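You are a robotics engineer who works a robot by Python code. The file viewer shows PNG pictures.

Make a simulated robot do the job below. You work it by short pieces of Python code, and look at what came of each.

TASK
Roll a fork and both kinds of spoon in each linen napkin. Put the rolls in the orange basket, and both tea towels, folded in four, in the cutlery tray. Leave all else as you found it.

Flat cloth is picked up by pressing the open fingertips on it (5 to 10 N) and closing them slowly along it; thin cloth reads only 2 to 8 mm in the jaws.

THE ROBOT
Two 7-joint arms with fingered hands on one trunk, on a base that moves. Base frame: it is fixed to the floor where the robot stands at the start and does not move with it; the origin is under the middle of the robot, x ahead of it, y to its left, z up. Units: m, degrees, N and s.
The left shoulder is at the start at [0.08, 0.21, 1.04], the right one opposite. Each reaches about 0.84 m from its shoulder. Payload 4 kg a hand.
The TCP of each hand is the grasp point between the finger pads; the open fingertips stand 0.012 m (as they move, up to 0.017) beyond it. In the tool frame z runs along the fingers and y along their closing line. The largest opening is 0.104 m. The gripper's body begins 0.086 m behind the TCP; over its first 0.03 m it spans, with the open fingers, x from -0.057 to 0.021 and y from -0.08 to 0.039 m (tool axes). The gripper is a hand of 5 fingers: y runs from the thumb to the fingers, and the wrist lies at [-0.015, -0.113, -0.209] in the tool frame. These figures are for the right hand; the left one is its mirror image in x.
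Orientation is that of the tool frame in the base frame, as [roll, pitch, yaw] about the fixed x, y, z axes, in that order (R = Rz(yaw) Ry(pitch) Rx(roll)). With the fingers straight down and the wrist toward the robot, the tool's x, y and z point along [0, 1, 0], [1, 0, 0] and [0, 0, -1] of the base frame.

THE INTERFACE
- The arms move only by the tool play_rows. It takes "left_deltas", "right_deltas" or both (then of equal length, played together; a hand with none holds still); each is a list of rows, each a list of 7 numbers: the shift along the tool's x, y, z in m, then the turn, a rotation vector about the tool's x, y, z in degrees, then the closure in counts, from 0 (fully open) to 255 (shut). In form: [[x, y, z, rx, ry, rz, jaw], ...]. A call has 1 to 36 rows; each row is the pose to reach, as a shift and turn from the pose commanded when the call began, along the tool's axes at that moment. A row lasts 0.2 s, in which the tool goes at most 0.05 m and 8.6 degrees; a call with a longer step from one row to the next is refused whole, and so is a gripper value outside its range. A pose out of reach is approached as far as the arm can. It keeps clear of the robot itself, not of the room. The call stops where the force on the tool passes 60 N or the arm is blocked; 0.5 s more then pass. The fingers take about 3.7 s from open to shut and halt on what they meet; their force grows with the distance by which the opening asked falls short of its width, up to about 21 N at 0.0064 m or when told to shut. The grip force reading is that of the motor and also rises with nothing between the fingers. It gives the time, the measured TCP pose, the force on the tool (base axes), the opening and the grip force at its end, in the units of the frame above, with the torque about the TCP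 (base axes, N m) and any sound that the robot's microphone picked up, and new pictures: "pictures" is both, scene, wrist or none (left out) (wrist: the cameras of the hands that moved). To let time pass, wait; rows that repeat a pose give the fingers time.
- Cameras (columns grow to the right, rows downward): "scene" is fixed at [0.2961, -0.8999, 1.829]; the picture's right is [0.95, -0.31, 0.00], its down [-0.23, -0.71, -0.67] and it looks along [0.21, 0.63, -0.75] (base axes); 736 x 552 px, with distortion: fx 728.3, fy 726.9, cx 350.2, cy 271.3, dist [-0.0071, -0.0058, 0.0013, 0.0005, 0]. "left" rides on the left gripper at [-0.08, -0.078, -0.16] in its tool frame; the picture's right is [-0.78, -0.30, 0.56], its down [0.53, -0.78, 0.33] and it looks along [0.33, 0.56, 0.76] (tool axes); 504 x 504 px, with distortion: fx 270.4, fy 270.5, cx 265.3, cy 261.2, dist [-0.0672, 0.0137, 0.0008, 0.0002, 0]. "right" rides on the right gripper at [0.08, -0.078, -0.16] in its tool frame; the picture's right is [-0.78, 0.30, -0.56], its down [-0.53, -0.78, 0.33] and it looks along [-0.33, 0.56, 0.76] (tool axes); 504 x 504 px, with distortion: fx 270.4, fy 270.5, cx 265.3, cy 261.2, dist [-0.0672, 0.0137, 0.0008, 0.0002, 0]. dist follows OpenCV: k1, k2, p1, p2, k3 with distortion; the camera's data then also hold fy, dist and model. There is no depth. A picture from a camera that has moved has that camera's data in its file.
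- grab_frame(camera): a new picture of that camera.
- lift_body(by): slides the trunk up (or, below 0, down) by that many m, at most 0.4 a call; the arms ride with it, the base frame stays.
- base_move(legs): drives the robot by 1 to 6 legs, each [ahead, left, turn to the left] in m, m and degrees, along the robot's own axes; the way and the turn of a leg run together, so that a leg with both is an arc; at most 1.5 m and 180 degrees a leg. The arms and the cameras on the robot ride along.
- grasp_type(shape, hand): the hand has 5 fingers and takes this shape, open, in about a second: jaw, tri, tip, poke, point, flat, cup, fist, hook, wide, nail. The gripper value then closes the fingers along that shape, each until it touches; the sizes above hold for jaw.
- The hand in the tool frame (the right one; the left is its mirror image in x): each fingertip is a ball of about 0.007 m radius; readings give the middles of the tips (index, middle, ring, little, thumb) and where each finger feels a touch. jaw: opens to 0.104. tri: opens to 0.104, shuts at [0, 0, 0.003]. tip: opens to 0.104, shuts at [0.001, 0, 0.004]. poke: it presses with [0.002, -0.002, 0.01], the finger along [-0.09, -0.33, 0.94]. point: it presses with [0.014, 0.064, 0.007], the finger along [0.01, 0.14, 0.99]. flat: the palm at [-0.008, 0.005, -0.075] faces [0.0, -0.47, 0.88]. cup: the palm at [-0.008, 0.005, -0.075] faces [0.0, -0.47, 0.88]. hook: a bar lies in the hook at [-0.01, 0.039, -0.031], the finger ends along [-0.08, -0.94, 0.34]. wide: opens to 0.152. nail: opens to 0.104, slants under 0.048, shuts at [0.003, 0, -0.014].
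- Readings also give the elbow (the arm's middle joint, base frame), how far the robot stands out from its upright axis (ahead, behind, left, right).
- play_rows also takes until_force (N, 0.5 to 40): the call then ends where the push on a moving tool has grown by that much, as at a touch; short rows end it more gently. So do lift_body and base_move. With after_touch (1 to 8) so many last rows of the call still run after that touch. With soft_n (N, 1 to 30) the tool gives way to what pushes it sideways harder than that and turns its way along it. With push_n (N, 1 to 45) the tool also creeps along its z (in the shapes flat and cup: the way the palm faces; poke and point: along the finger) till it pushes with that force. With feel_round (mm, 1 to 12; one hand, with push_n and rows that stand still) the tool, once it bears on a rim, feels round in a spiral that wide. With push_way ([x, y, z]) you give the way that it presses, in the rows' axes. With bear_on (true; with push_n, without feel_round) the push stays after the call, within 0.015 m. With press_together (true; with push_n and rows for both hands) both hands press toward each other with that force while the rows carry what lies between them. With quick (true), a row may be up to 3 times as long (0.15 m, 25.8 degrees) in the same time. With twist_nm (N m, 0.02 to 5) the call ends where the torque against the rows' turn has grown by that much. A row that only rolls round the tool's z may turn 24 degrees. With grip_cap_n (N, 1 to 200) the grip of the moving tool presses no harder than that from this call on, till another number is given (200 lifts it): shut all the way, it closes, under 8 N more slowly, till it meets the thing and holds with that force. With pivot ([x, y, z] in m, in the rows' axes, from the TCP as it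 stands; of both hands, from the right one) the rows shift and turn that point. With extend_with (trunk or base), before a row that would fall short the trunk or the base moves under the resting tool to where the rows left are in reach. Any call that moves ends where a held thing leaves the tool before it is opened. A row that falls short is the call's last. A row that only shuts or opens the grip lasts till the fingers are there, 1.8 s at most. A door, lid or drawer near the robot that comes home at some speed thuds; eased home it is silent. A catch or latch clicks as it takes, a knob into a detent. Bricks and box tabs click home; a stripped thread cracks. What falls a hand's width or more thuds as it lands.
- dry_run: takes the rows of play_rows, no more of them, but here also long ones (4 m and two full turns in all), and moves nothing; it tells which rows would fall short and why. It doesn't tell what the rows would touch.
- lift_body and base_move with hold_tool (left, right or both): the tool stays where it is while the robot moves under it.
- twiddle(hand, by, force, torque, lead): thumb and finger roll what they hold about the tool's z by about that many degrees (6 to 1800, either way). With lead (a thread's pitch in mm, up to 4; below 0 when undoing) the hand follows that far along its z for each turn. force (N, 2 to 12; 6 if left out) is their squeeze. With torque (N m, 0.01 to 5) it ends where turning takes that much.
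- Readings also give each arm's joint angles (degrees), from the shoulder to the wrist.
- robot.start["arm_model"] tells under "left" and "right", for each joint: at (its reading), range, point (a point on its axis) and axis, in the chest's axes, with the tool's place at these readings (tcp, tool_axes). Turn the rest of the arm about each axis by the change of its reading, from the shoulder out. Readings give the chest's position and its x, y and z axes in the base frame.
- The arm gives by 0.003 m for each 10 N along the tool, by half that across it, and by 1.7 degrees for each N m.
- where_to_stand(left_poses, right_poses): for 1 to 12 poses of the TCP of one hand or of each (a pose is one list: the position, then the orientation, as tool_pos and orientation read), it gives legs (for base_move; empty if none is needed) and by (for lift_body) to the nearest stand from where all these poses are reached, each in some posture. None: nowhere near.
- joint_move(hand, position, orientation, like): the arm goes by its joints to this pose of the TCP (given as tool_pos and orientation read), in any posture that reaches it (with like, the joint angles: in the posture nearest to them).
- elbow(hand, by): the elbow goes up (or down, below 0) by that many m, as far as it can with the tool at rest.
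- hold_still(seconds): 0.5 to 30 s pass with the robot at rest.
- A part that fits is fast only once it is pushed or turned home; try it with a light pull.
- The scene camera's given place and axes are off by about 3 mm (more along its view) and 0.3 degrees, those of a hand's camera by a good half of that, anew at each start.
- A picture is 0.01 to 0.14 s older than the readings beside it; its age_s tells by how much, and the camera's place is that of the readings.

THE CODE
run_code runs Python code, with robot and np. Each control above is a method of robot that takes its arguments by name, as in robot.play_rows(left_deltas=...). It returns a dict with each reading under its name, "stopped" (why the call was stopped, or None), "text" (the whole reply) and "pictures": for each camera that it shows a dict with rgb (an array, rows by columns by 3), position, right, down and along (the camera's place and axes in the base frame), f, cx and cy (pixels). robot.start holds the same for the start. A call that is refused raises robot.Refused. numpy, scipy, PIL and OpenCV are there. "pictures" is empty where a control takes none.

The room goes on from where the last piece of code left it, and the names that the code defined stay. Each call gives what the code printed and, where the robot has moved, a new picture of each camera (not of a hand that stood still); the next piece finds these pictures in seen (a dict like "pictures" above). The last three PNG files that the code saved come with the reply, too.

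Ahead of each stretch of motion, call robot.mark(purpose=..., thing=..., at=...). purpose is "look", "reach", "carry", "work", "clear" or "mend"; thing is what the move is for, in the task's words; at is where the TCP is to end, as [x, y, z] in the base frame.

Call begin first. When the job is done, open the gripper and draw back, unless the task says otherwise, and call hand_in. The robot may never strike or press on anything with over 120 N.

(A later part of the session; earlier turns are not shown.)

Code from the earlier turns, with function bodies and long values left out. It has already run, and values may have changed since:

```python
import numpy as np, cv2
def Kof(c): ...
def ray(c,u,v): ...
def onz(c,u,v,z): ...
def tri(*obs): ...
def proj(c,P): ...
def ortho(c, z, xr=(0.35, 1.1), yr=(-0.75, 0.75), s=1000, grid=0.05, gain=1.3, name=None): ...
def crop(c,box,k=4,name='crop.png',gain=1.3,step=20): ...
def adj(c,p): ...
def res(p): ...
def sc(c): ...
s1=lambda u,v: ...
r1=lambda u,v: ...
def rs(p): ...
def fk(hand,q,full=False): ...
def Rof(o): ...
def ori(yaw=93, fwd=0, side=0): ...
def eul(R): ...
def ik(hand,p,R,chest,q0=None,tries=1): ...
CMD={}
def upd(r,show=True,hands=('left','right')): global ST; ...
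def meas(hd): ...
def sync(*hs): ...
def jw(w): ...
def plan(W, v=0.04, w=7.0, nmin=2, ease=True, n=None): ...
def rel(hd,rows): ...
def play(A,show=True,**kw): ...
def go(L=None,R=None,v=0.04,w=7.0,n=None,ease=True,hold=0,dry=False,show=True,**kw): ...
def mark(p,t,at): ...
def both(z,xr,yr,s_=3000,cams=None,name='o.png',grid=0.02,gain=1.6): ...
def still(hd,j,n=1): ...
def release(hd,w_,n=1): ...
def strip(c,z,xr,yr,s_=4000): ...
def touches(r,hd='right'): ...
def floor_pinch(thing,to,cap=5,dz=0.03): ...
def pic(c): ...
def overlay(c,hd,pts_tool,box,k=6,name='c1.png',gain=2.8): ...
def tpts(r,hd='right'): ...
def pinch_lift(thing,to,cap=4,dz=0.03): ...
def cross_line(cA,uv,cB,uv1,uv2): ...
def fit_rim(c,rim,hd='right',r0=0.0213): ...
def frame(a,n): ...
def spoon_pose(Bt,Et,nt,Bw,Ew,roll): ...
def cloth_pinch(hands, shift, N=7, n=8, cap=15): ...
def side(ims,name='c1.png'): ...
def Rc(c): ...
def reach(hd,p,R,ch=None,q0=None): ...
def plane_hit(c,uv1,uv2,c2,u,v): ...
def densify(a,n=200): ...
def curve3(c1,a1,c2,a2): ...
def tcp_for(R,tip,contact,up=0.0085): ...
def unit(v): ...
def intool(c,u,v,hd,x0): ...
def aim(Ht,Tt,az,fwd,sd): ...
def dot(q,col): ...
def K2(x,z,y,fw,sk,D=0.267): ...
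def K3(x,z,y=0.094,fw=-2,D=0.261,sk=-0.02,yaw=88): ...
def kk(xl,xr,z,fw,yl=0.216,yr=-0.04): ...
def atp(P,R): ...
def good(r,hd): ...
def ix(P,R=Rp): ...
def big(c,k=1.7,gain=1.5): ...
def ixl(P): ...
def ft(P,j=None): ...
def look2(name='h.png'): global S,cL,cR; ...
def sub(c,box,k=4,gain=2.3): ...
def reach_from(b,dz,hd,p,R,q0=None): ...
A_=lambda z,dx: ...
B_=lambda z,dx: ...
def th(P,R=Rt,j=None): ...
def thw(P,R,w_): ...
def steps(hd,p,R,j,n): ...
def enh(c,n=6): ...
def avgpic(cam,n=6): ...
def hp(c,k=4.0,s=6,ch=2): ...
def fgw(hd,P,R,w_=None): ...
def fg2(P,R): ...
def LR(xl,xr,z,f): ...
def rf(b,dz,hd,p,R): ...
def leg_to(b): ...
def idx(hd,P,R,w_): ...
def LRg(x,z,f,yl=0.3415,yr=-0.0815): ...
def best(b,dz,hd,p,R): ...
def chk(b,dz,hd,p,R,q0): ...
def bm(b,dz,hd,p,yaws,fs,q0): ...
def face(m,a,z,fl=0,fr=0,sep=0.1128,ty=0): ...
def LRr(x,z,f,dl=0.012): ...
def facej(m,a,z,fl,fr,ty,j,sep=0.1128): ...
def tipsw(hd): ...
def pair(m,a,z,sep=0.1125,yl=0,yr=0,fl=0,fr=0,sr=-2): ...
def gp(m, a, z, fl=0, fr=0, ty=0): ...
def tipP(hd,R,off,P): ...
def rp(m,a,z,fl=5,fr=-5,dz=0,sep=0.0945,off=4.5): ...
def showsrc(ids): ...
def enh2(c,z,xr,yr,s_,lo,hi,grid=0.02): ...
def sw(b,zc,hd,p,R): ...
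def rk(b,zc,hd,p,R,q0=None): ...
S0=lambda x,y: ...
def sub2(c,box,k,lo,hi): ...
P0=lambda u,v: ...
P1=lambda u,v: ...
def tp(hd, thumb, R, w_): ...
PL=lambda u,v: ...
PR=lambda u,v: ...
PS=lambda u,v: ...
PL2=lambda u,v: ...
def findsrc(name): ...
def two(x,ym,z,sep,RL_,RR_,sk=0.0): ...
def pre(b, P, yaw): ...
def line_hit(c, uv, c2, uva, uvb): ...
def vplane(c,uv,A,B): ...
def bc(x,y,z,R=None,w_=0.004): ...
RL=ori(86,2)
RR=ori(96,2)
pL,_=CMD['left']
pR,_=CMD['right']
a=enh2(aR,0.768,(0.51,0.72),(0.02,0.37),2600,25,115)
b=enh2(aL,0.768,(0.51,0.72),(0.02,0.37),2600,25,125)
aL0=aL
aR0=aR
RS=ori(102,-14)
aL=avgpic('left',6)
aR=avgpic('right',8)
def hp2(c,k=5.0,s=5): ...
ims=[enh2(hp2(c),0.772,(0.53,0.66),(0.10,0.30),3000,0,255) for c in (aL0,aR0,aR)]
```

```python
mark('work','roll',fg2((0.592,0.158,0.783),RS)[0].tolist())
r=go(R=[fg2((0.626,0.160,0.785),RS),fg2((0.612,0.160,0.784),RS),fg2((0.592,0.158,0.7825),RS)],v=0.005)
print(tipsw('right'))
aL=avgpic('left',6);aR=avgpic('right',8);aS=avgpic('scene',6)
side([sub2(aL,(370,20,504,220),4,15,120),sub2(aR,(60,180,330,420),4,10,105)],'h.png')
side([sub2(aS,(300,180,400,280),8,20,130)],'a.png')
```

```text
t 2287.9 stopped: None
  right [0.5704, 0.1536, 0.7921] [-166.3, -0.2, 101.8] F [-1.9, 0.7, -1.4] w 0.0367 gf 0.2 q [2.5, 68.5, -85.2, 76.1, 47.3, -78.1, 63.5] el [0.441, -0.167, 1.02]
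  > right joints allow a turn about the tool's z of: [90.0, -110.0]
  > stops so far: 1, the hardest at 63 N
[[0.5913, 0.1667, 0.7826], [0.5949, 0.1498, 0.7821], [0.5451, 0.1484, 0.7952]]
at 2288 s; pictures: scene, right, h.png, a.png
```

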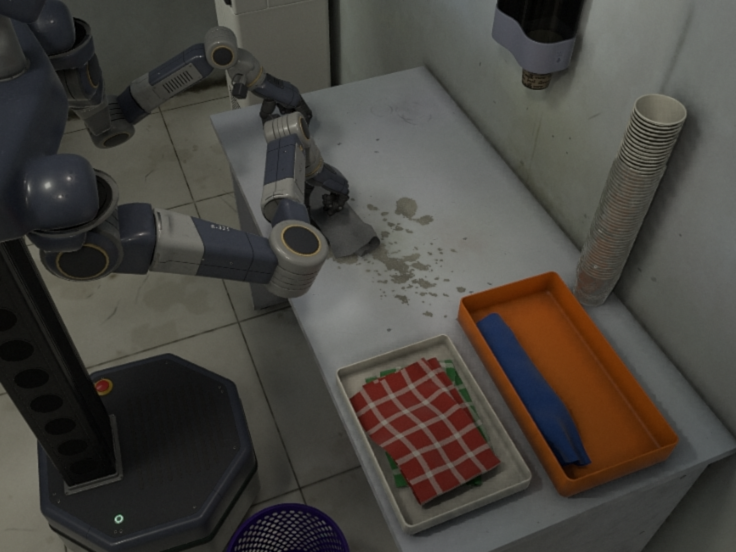

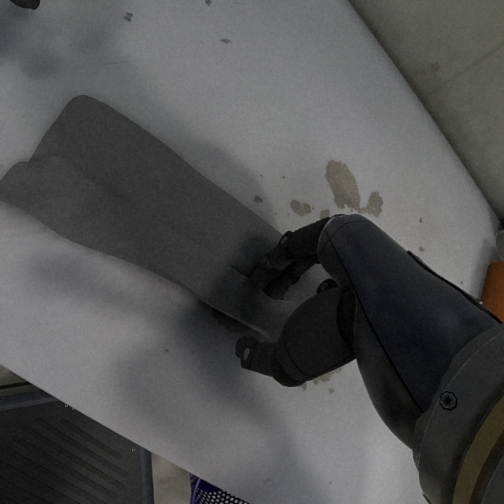

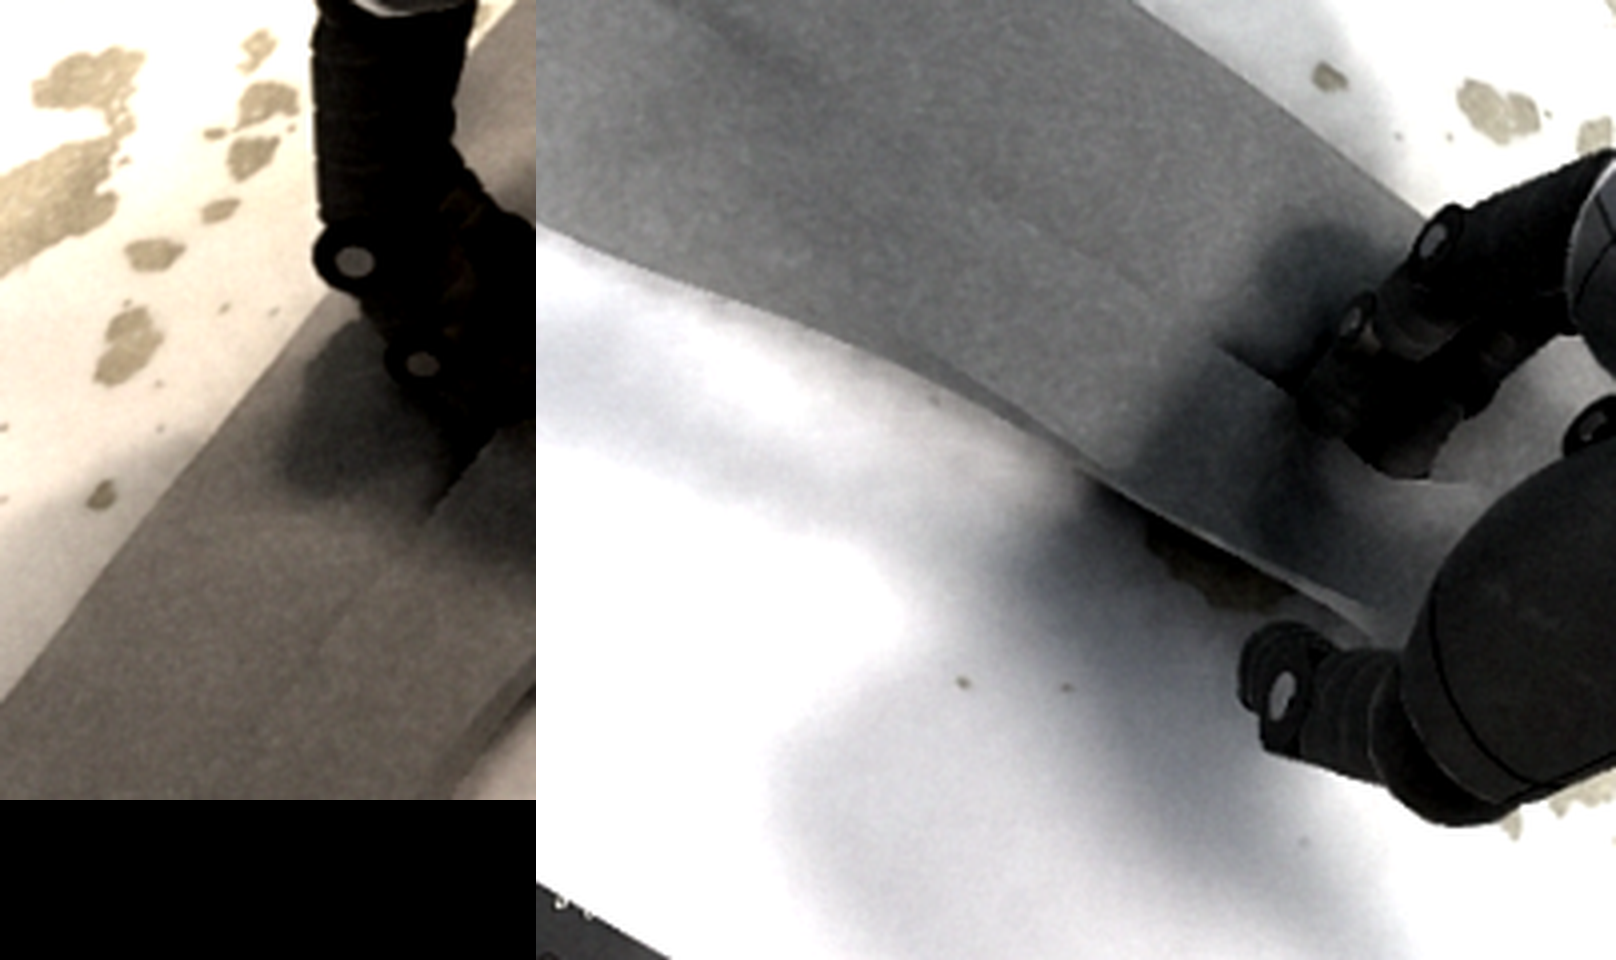

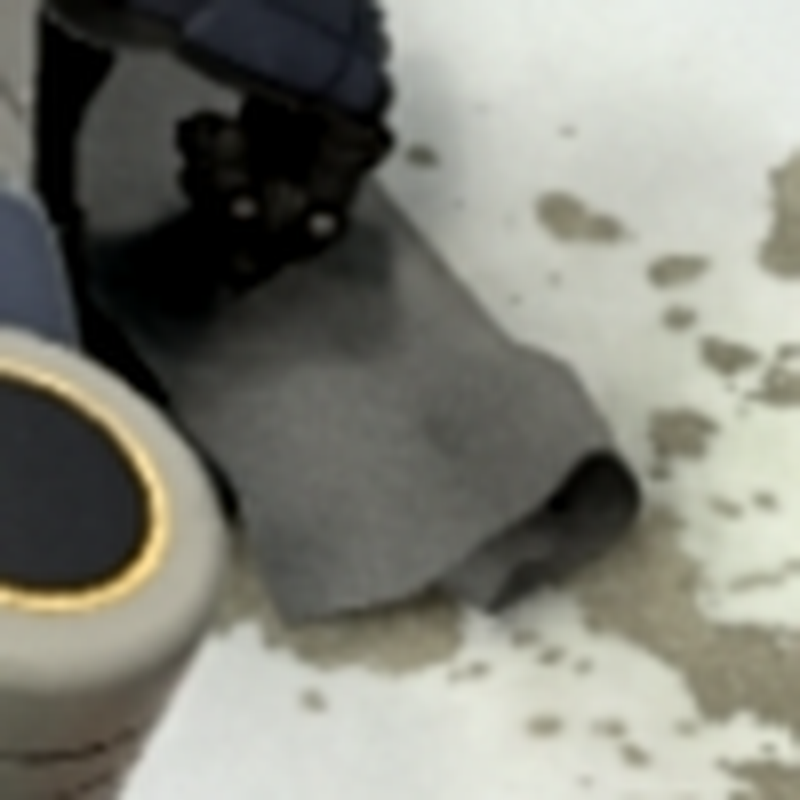

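```python
mark('work','roll',fg2((0.535,0.150,0.765),RS)[0].tolist())
r=go(R=[fg2((0.577,0.156,0.7795),RS),fg2((0.562,0.154,0.7735),RS),fg2((0.548,0.152,0.767),RS),fg2((0.535,0.150,0.7635),RS)],v=0.005)
print(tipsw('right'))
aL=avgpic('left',6);aR=avgpic('right',8);aS=avgpic('scene',6)
side([sub2(aL,(300,20,504,380),3,15,120),sub2(aR,(0,60,380,400),3,10,105)],'h.png')
side([sub2(aS,(300,180,400,280),8,20,130)],'a.png')
```

```text
t 2291.1 stopped: None
  right [0.5133, 0.1463, 0.7729] [-166.2, -0.2, 101.8] F [-1.1, -0.2, -0.2] w 0.0365 gf 0.0 q [5.7, 64.2, -89.8, 87.4, 42.1, -81.1, 72.1] el [0.43, -0.182, 1.0]
  > right joints allow a turn about the tool's z of: [110.0, -150.0]
  > stops so far: 1, the hardest at 63 N
[[0.5341, 0.1594, 0.7633], [0.5378, 0.1425, 0.7629], [0.488, 0.1411, 0.776]]
at 2291 s; pictures: scene, right, h.png, a.png
```

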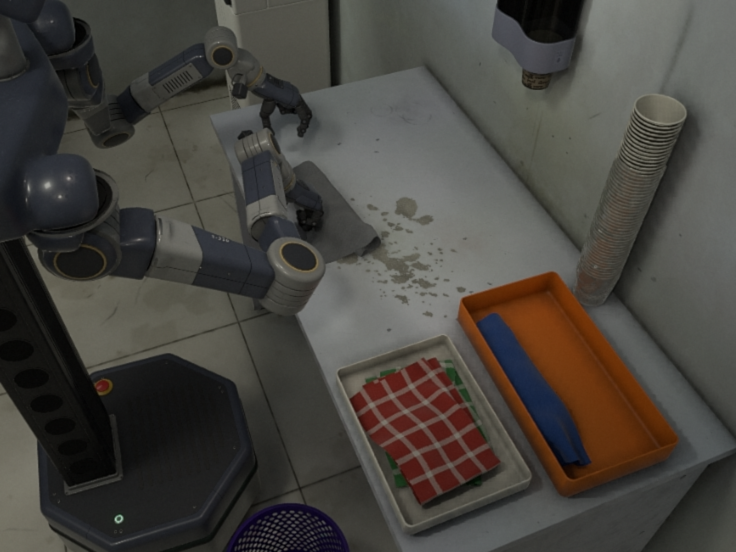

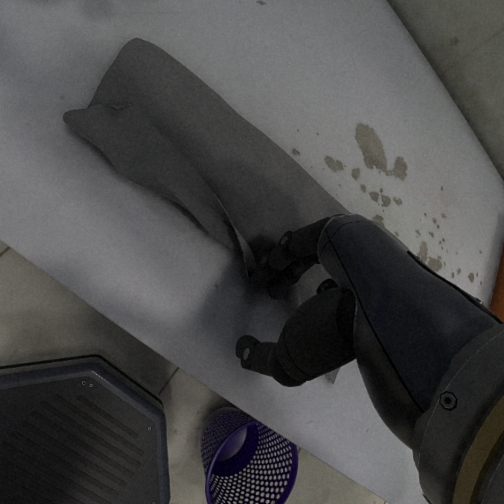

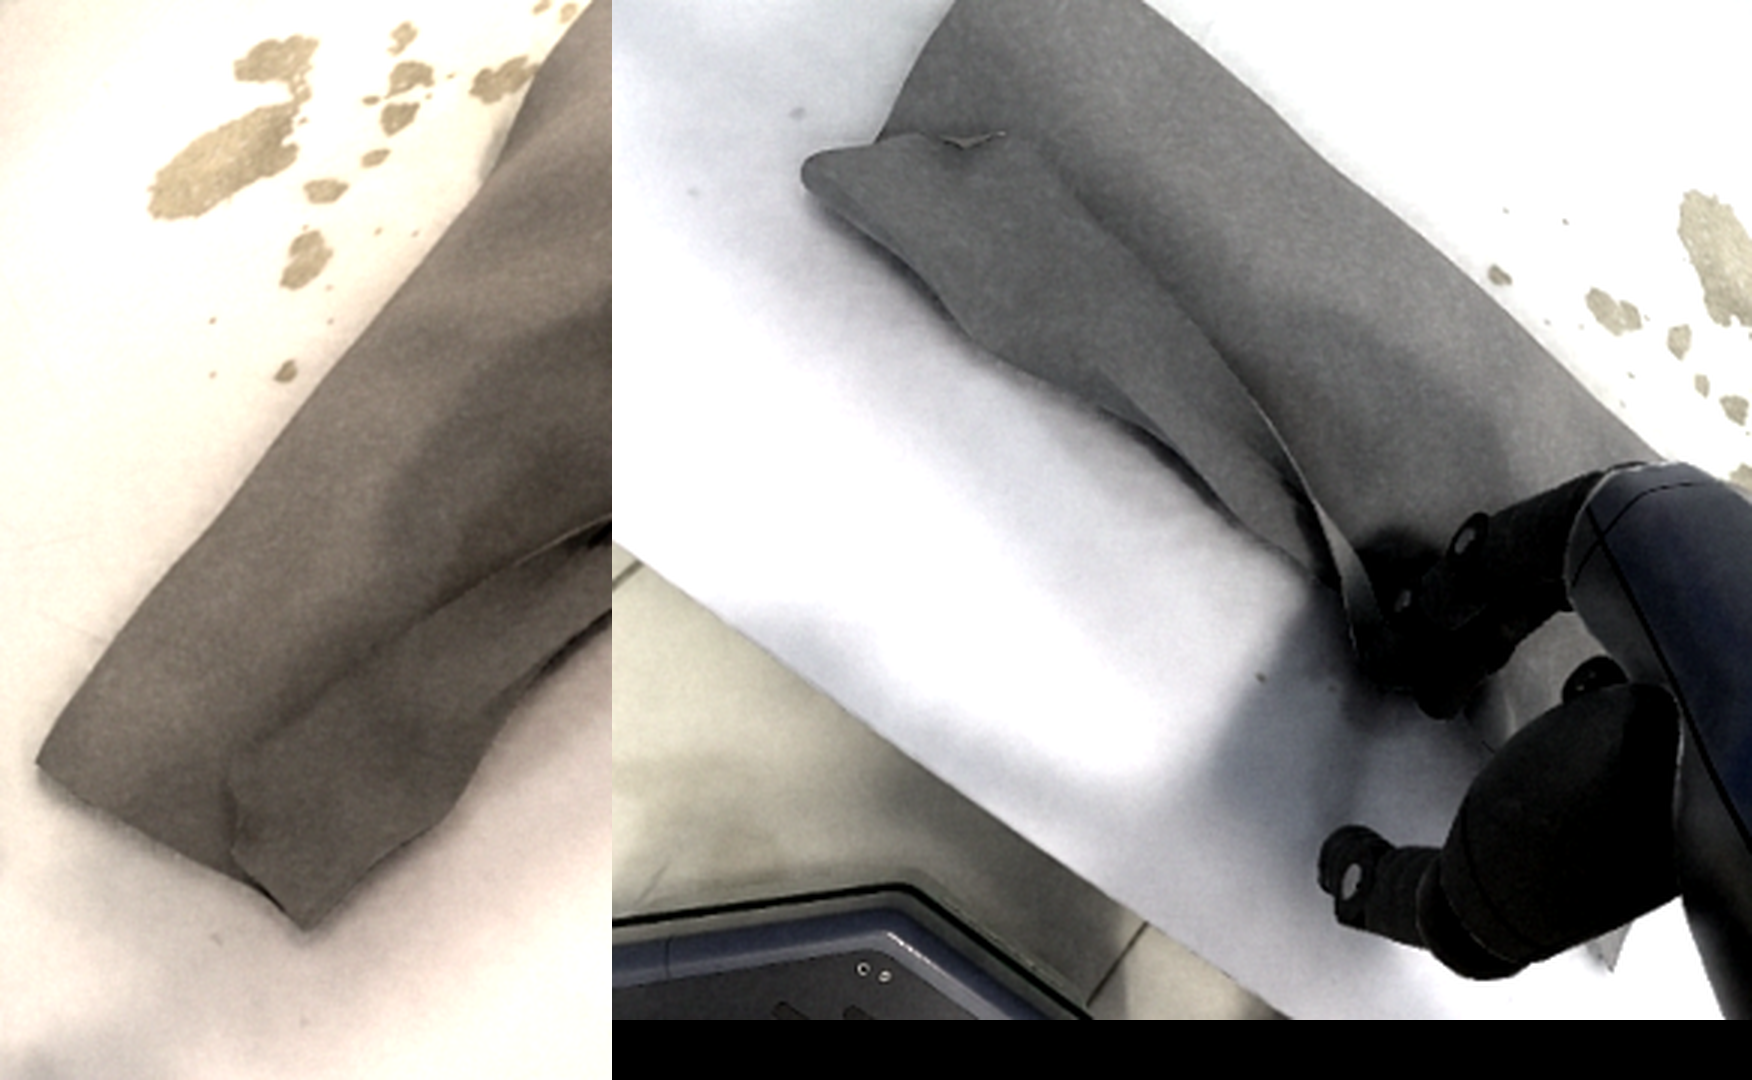

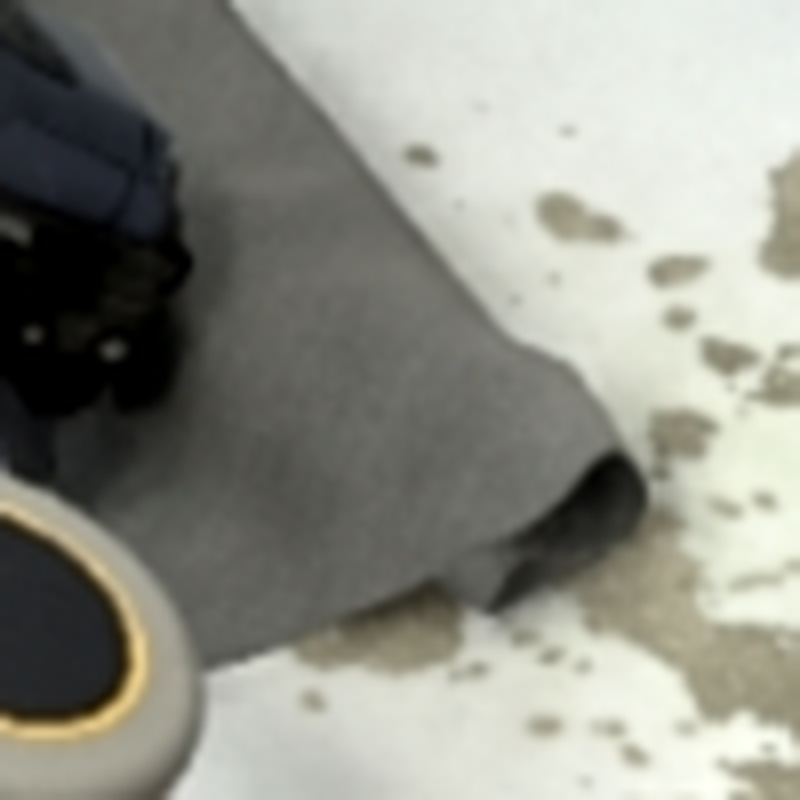

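```python
RSL=ori(84,-14)
mark('work','roll',fg2((0.512,0.150,0.763),RS)[0].tolist())
r=go(R=[fg2((0.512,0.150,0.7625),RS)],v=0.006,show=False)
mark('reach','roll',fg2((0.592,0.275,0.79),RSL)[0].tolist())
r=go(L=[((0.565,0.383,0.828),ori(80,0),None),((0.567,0.345,0.824),ori(82,-7),jw(0.04)),fg2((0.592,0.275,0.792),RSL)],R=[fg2((0.512,0.145,0.792),RS),((0.56,0.085,0.825),ori(100,-6),jw(0.045)),((0.625,0.055,0.83),ori(98,0),jw(0.056))],v=0.02)
aL=avgpic('left',8);aR=avgpic('right',6);aS=avgpic('scene',6)
side([big(aL,1.8,1.5),big(aR,1.8,1.5)],'h.png')
a=enh2(aR,0.765,(0.46,0.70),(0.02,0.37),2600,25,115);b=enh2(aL,0.765,(0.46,0.70),(0.02,0.37),2600,15,120)
side([a,b],'a.png')
```

```text
t 2295.6 stopped: None
  left [0.5686, 0.2775, 0.8021] [-166.0, -0.1, 84.3] F [0.0, 0.1, 0.4] w 0.0352 gf 0.1 q [48.9, 43.1, -67.2, 99.2, 33.4, -91.0, 22.6] el [0.28, 0.447, 0.907]
  right [0.6259, 0.0543, 0.8301] [-179.9, 0.0, 97.8] F [-1.8, 1.0, -1.9] w 0.055 gf 0.0 q [22.4, 70.3, -89.3, 90.4, 37.2, -73.1, 64.9] el [0.417, -0.261, 1.03]
  > left joints allow a turn about the tool's z of: [140.0, -50.0]
  > right joints allow a turn about the tool's z of: [130.0, -150.0]
  > stops so far: 1, the hardest at 63 N
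at 2296 s; pictures: scene, right, left, h.png, a.png
```

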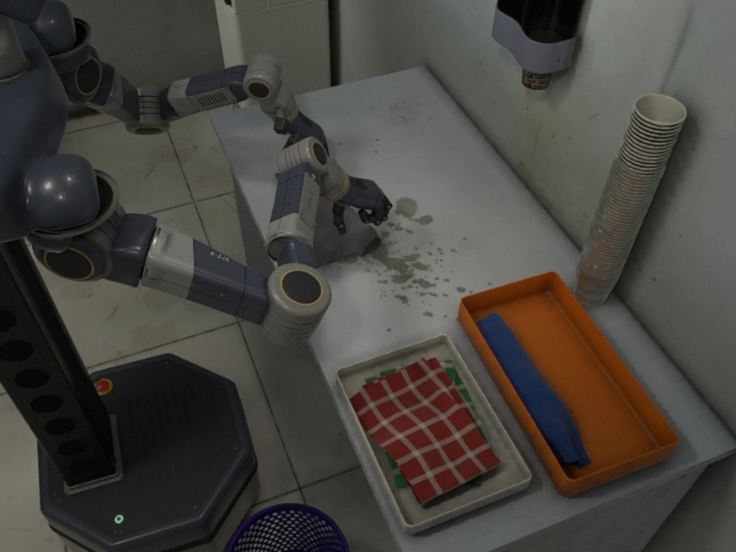

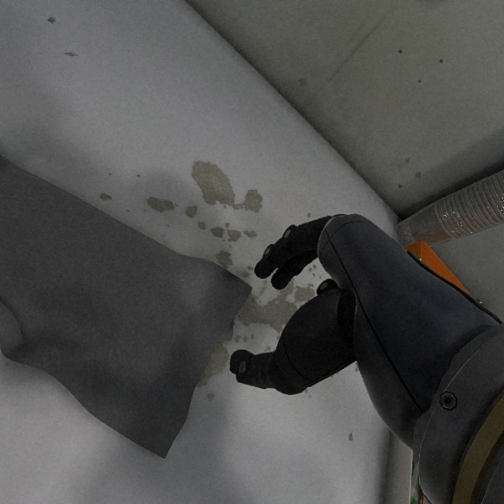

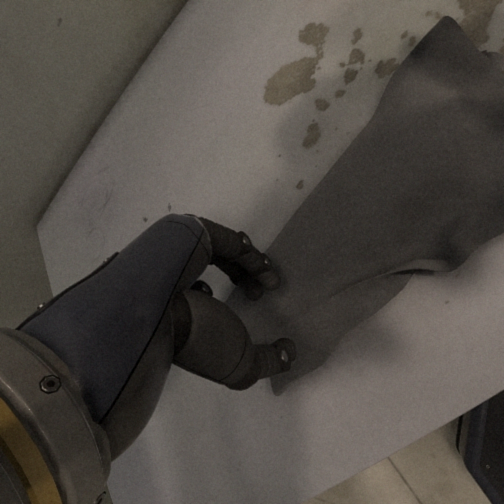

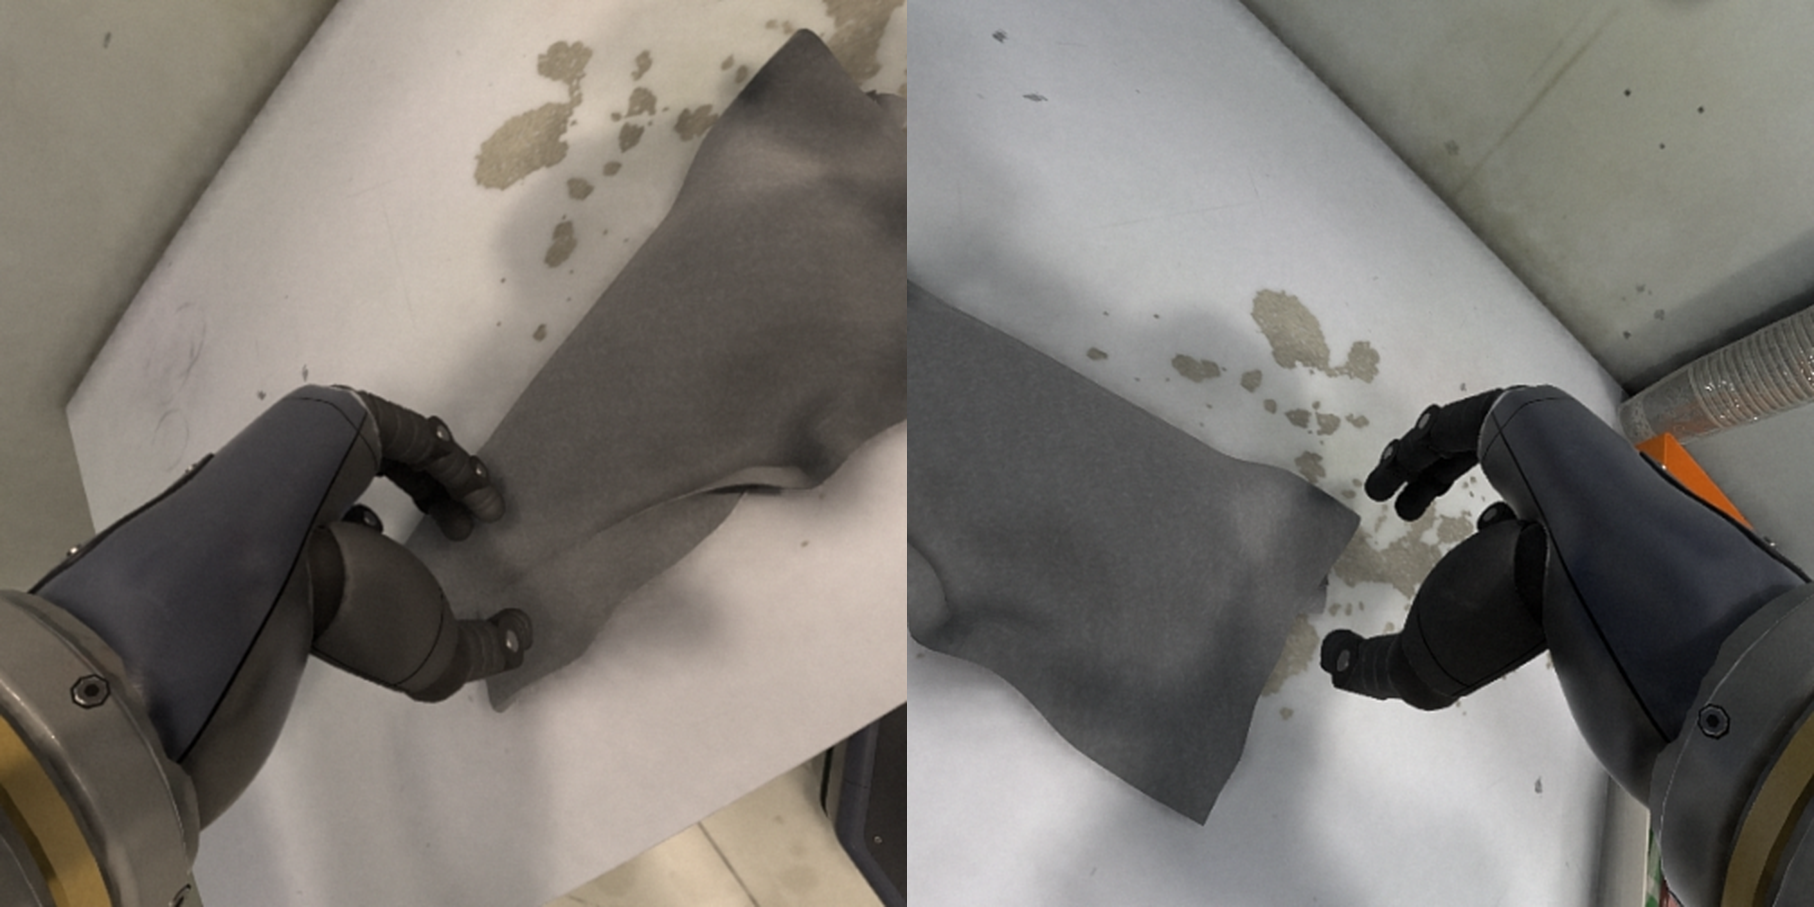

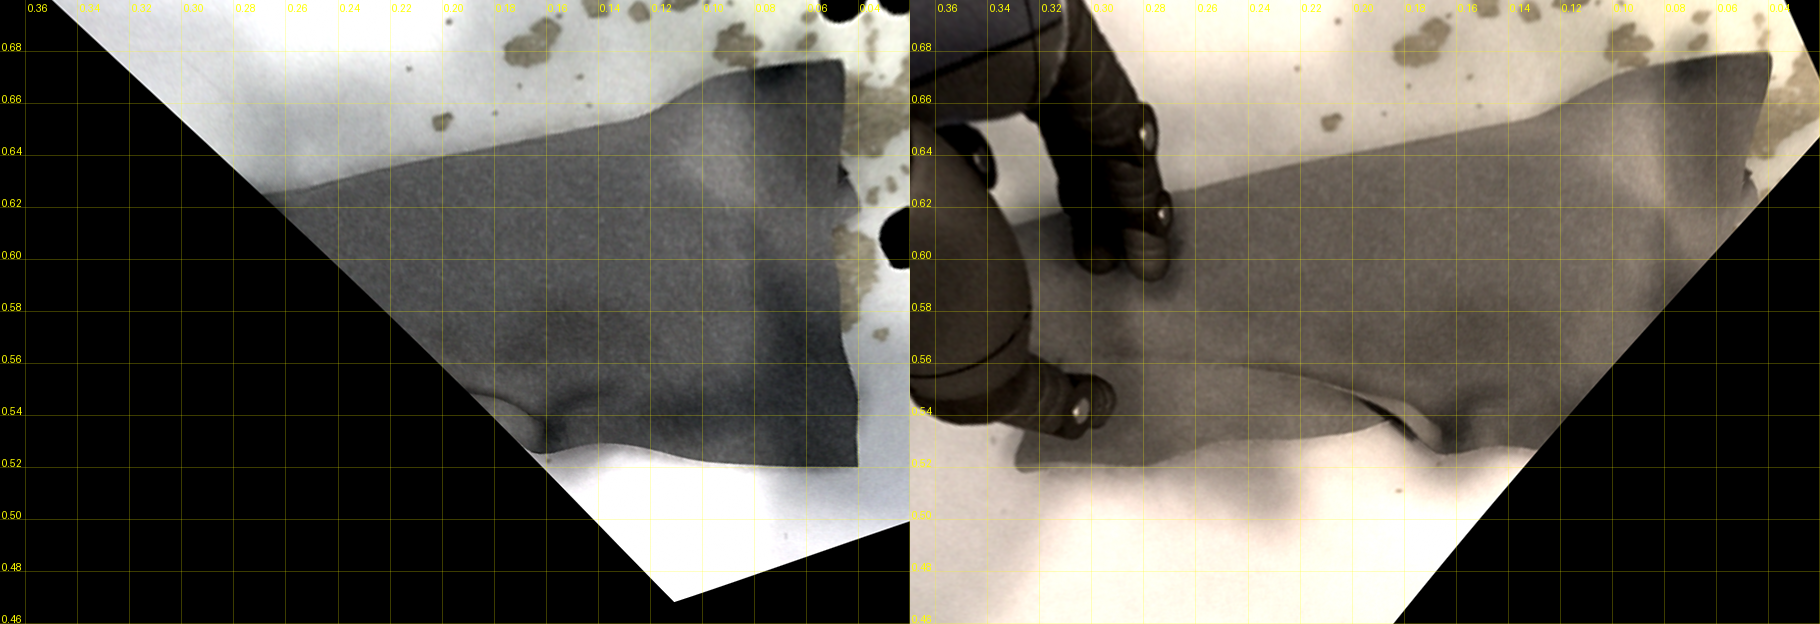

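```python
mark('work','roll',fg2((0.49,0.25,0.762),RSL)[0].tolist())
r=go(L=[fg2((0.582,0.252,0.780),RSL),fg2((0.570,0.248,0.7725),RSL),fg2((0.556,0.248,0.766),RSL),fg2((0.54,0.248,0.7625),RSL),fg2((0.515,0.248,0.762),RSL),fg2((0.492,0.248,0.762),RSL)],v=0.006)
print(tipsw('left'))
aL=avgpic('left',8);aR=avgpic('right',6);aS=avgpic('scene',6)
side([big(aL,1.8,1.5),big(aR,1.8,1.5)],'h.png')
a=enh2(aR,0.758,(0.44,0.70),(0.02,0.37),2600,25,115);b=enh2(aL,0.758,(0.44,0.70),(0.02,0.37),2600,15,120)
side([a,b],'a.png')
```

```text
t 2300.6 stopped: None
  left [0.4688, 0.25, 0.7723] [-166.1, -0.1, 84.2] F [0.1, 0.3, -0.2] w 0.0354 gf 0.1 q [71.0, 25.8, -89.0, 117.5, 19.0, -93.8, 22.5] el [0.186, 0.414, 0.861]
  > left joints allow a turn about the tool's z of: [210.0, -40.0]
  > stops so far: 1, the hardest at 63 N
[[0.4907, 0.2384, 0.7625], [0.4931, 0.2571, 0.7629], [0.4431, 0.2526, 0.7751]]
at 2301 s; pictures: scene, left, h.png, a.png
```

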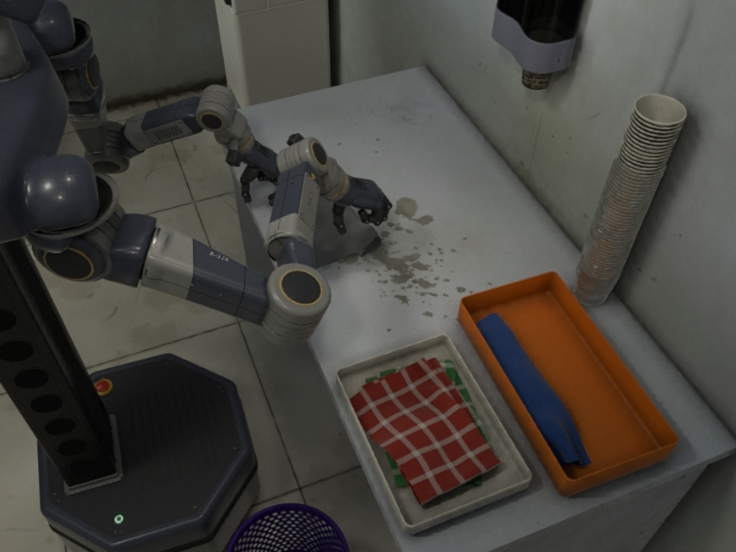

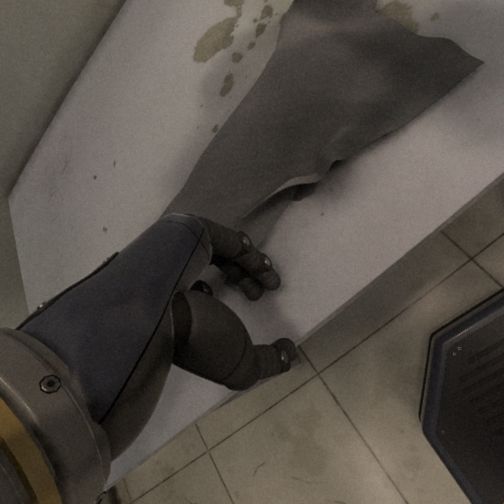

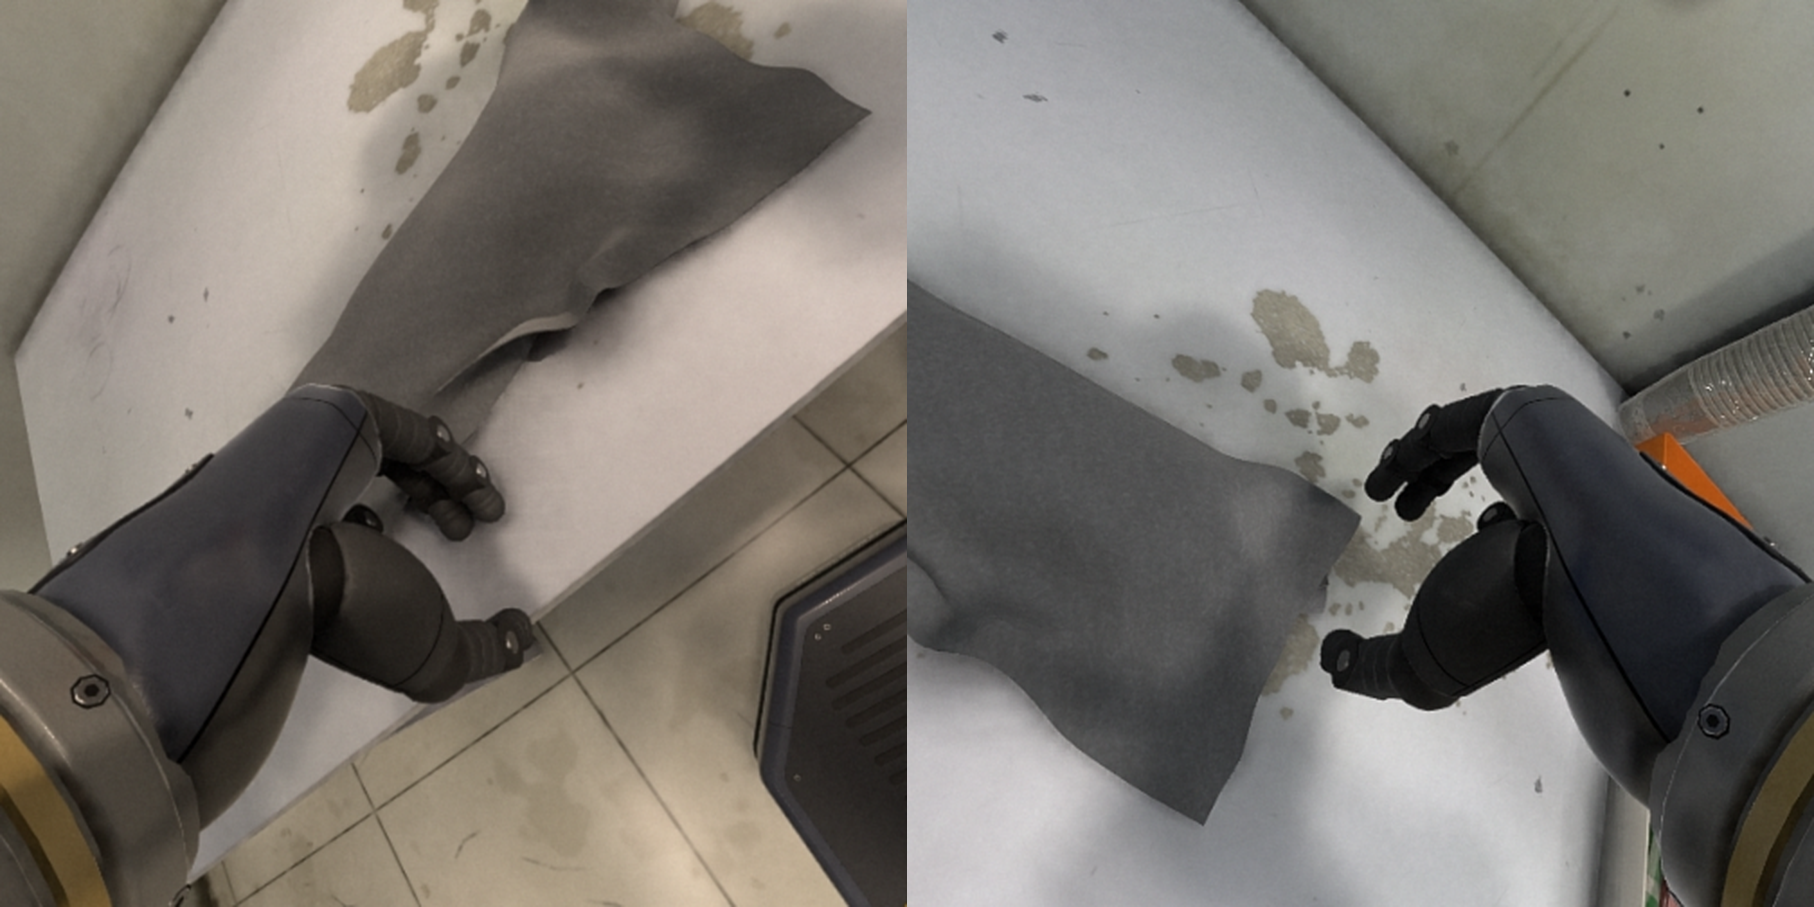

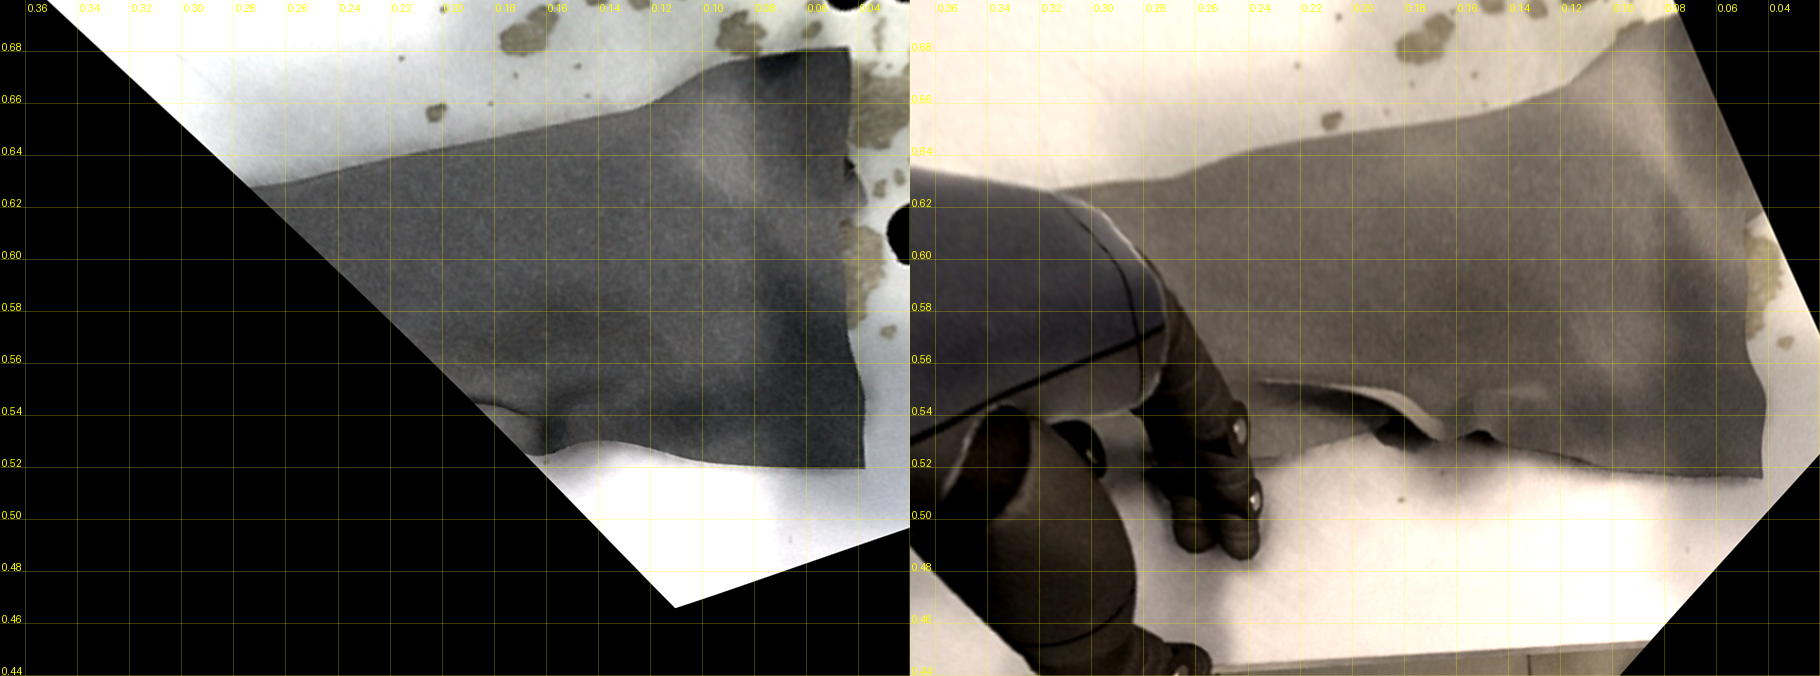

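```python
RL=ori(96,0.5);RR=ori(99,0.5)
mark('reach','grey napkin roll',[0.647,0.058,0.80])
r=go(L=[fg2((0.495,0.258,0.795),RSL),((0.545,0.305,0.82),ori(90,-5),jw(0.045)),((0.590,0.326,0.806),RL,jw(0.052))],R=[((0.630,0.054,0.826),RR,jw(0.06)),((0.640,0.055,0.82),RR,jw(0.064)),((0.647,0.056,0.808),RR,jw(0.066))],v=0.02)
aL=avgpic('left',8);aR=avgpic('right',6);aS=avgpic('scene',6)
side([big(aL,1.8,1.5),big(aR,1.8,1.5)],'h.png')
a=enh2(aR,0.762,(0.48,0.71),(0.01,0.20),3600,25,115);b=enh2(aL,0.762,(0.48,0.71),(0.18,0.38),3600,15,120)
side([b,a],'a.png')
```

```text
t 2303.0 stopped: None
  left [0.5902, 0.3264, 0.8061] [179.6, 0.0, 96.2] F [-1.2, 0.0, 1.0] w 0.0508 gf 0.0 q [60.9, 34.6, -70.1, 105.3, 19.0, -80.0, 25.6] el [0.227, 0.437, 0.88]
  right [0.6474, 0.0562, 0.8076] [179.5, -0.2, 98.7] F [-2.4, 0.6, -0.9] w 0.0645 gf 0.0 q [21.1, 68.3, -89.8, 84.4, 35.8, -67.7, 62.2] el [0.417, -0.254, 1.02]
  > left joints allow a turn about the tool's z of: [200.0, -60.0]
  > right joints allow a turn about the tool's z of: [120.0, -130.0]
  > stops so far: 1, the hardest at 63 N
at 2303 s; pictures: scene, right, left, h.png, a.png
```

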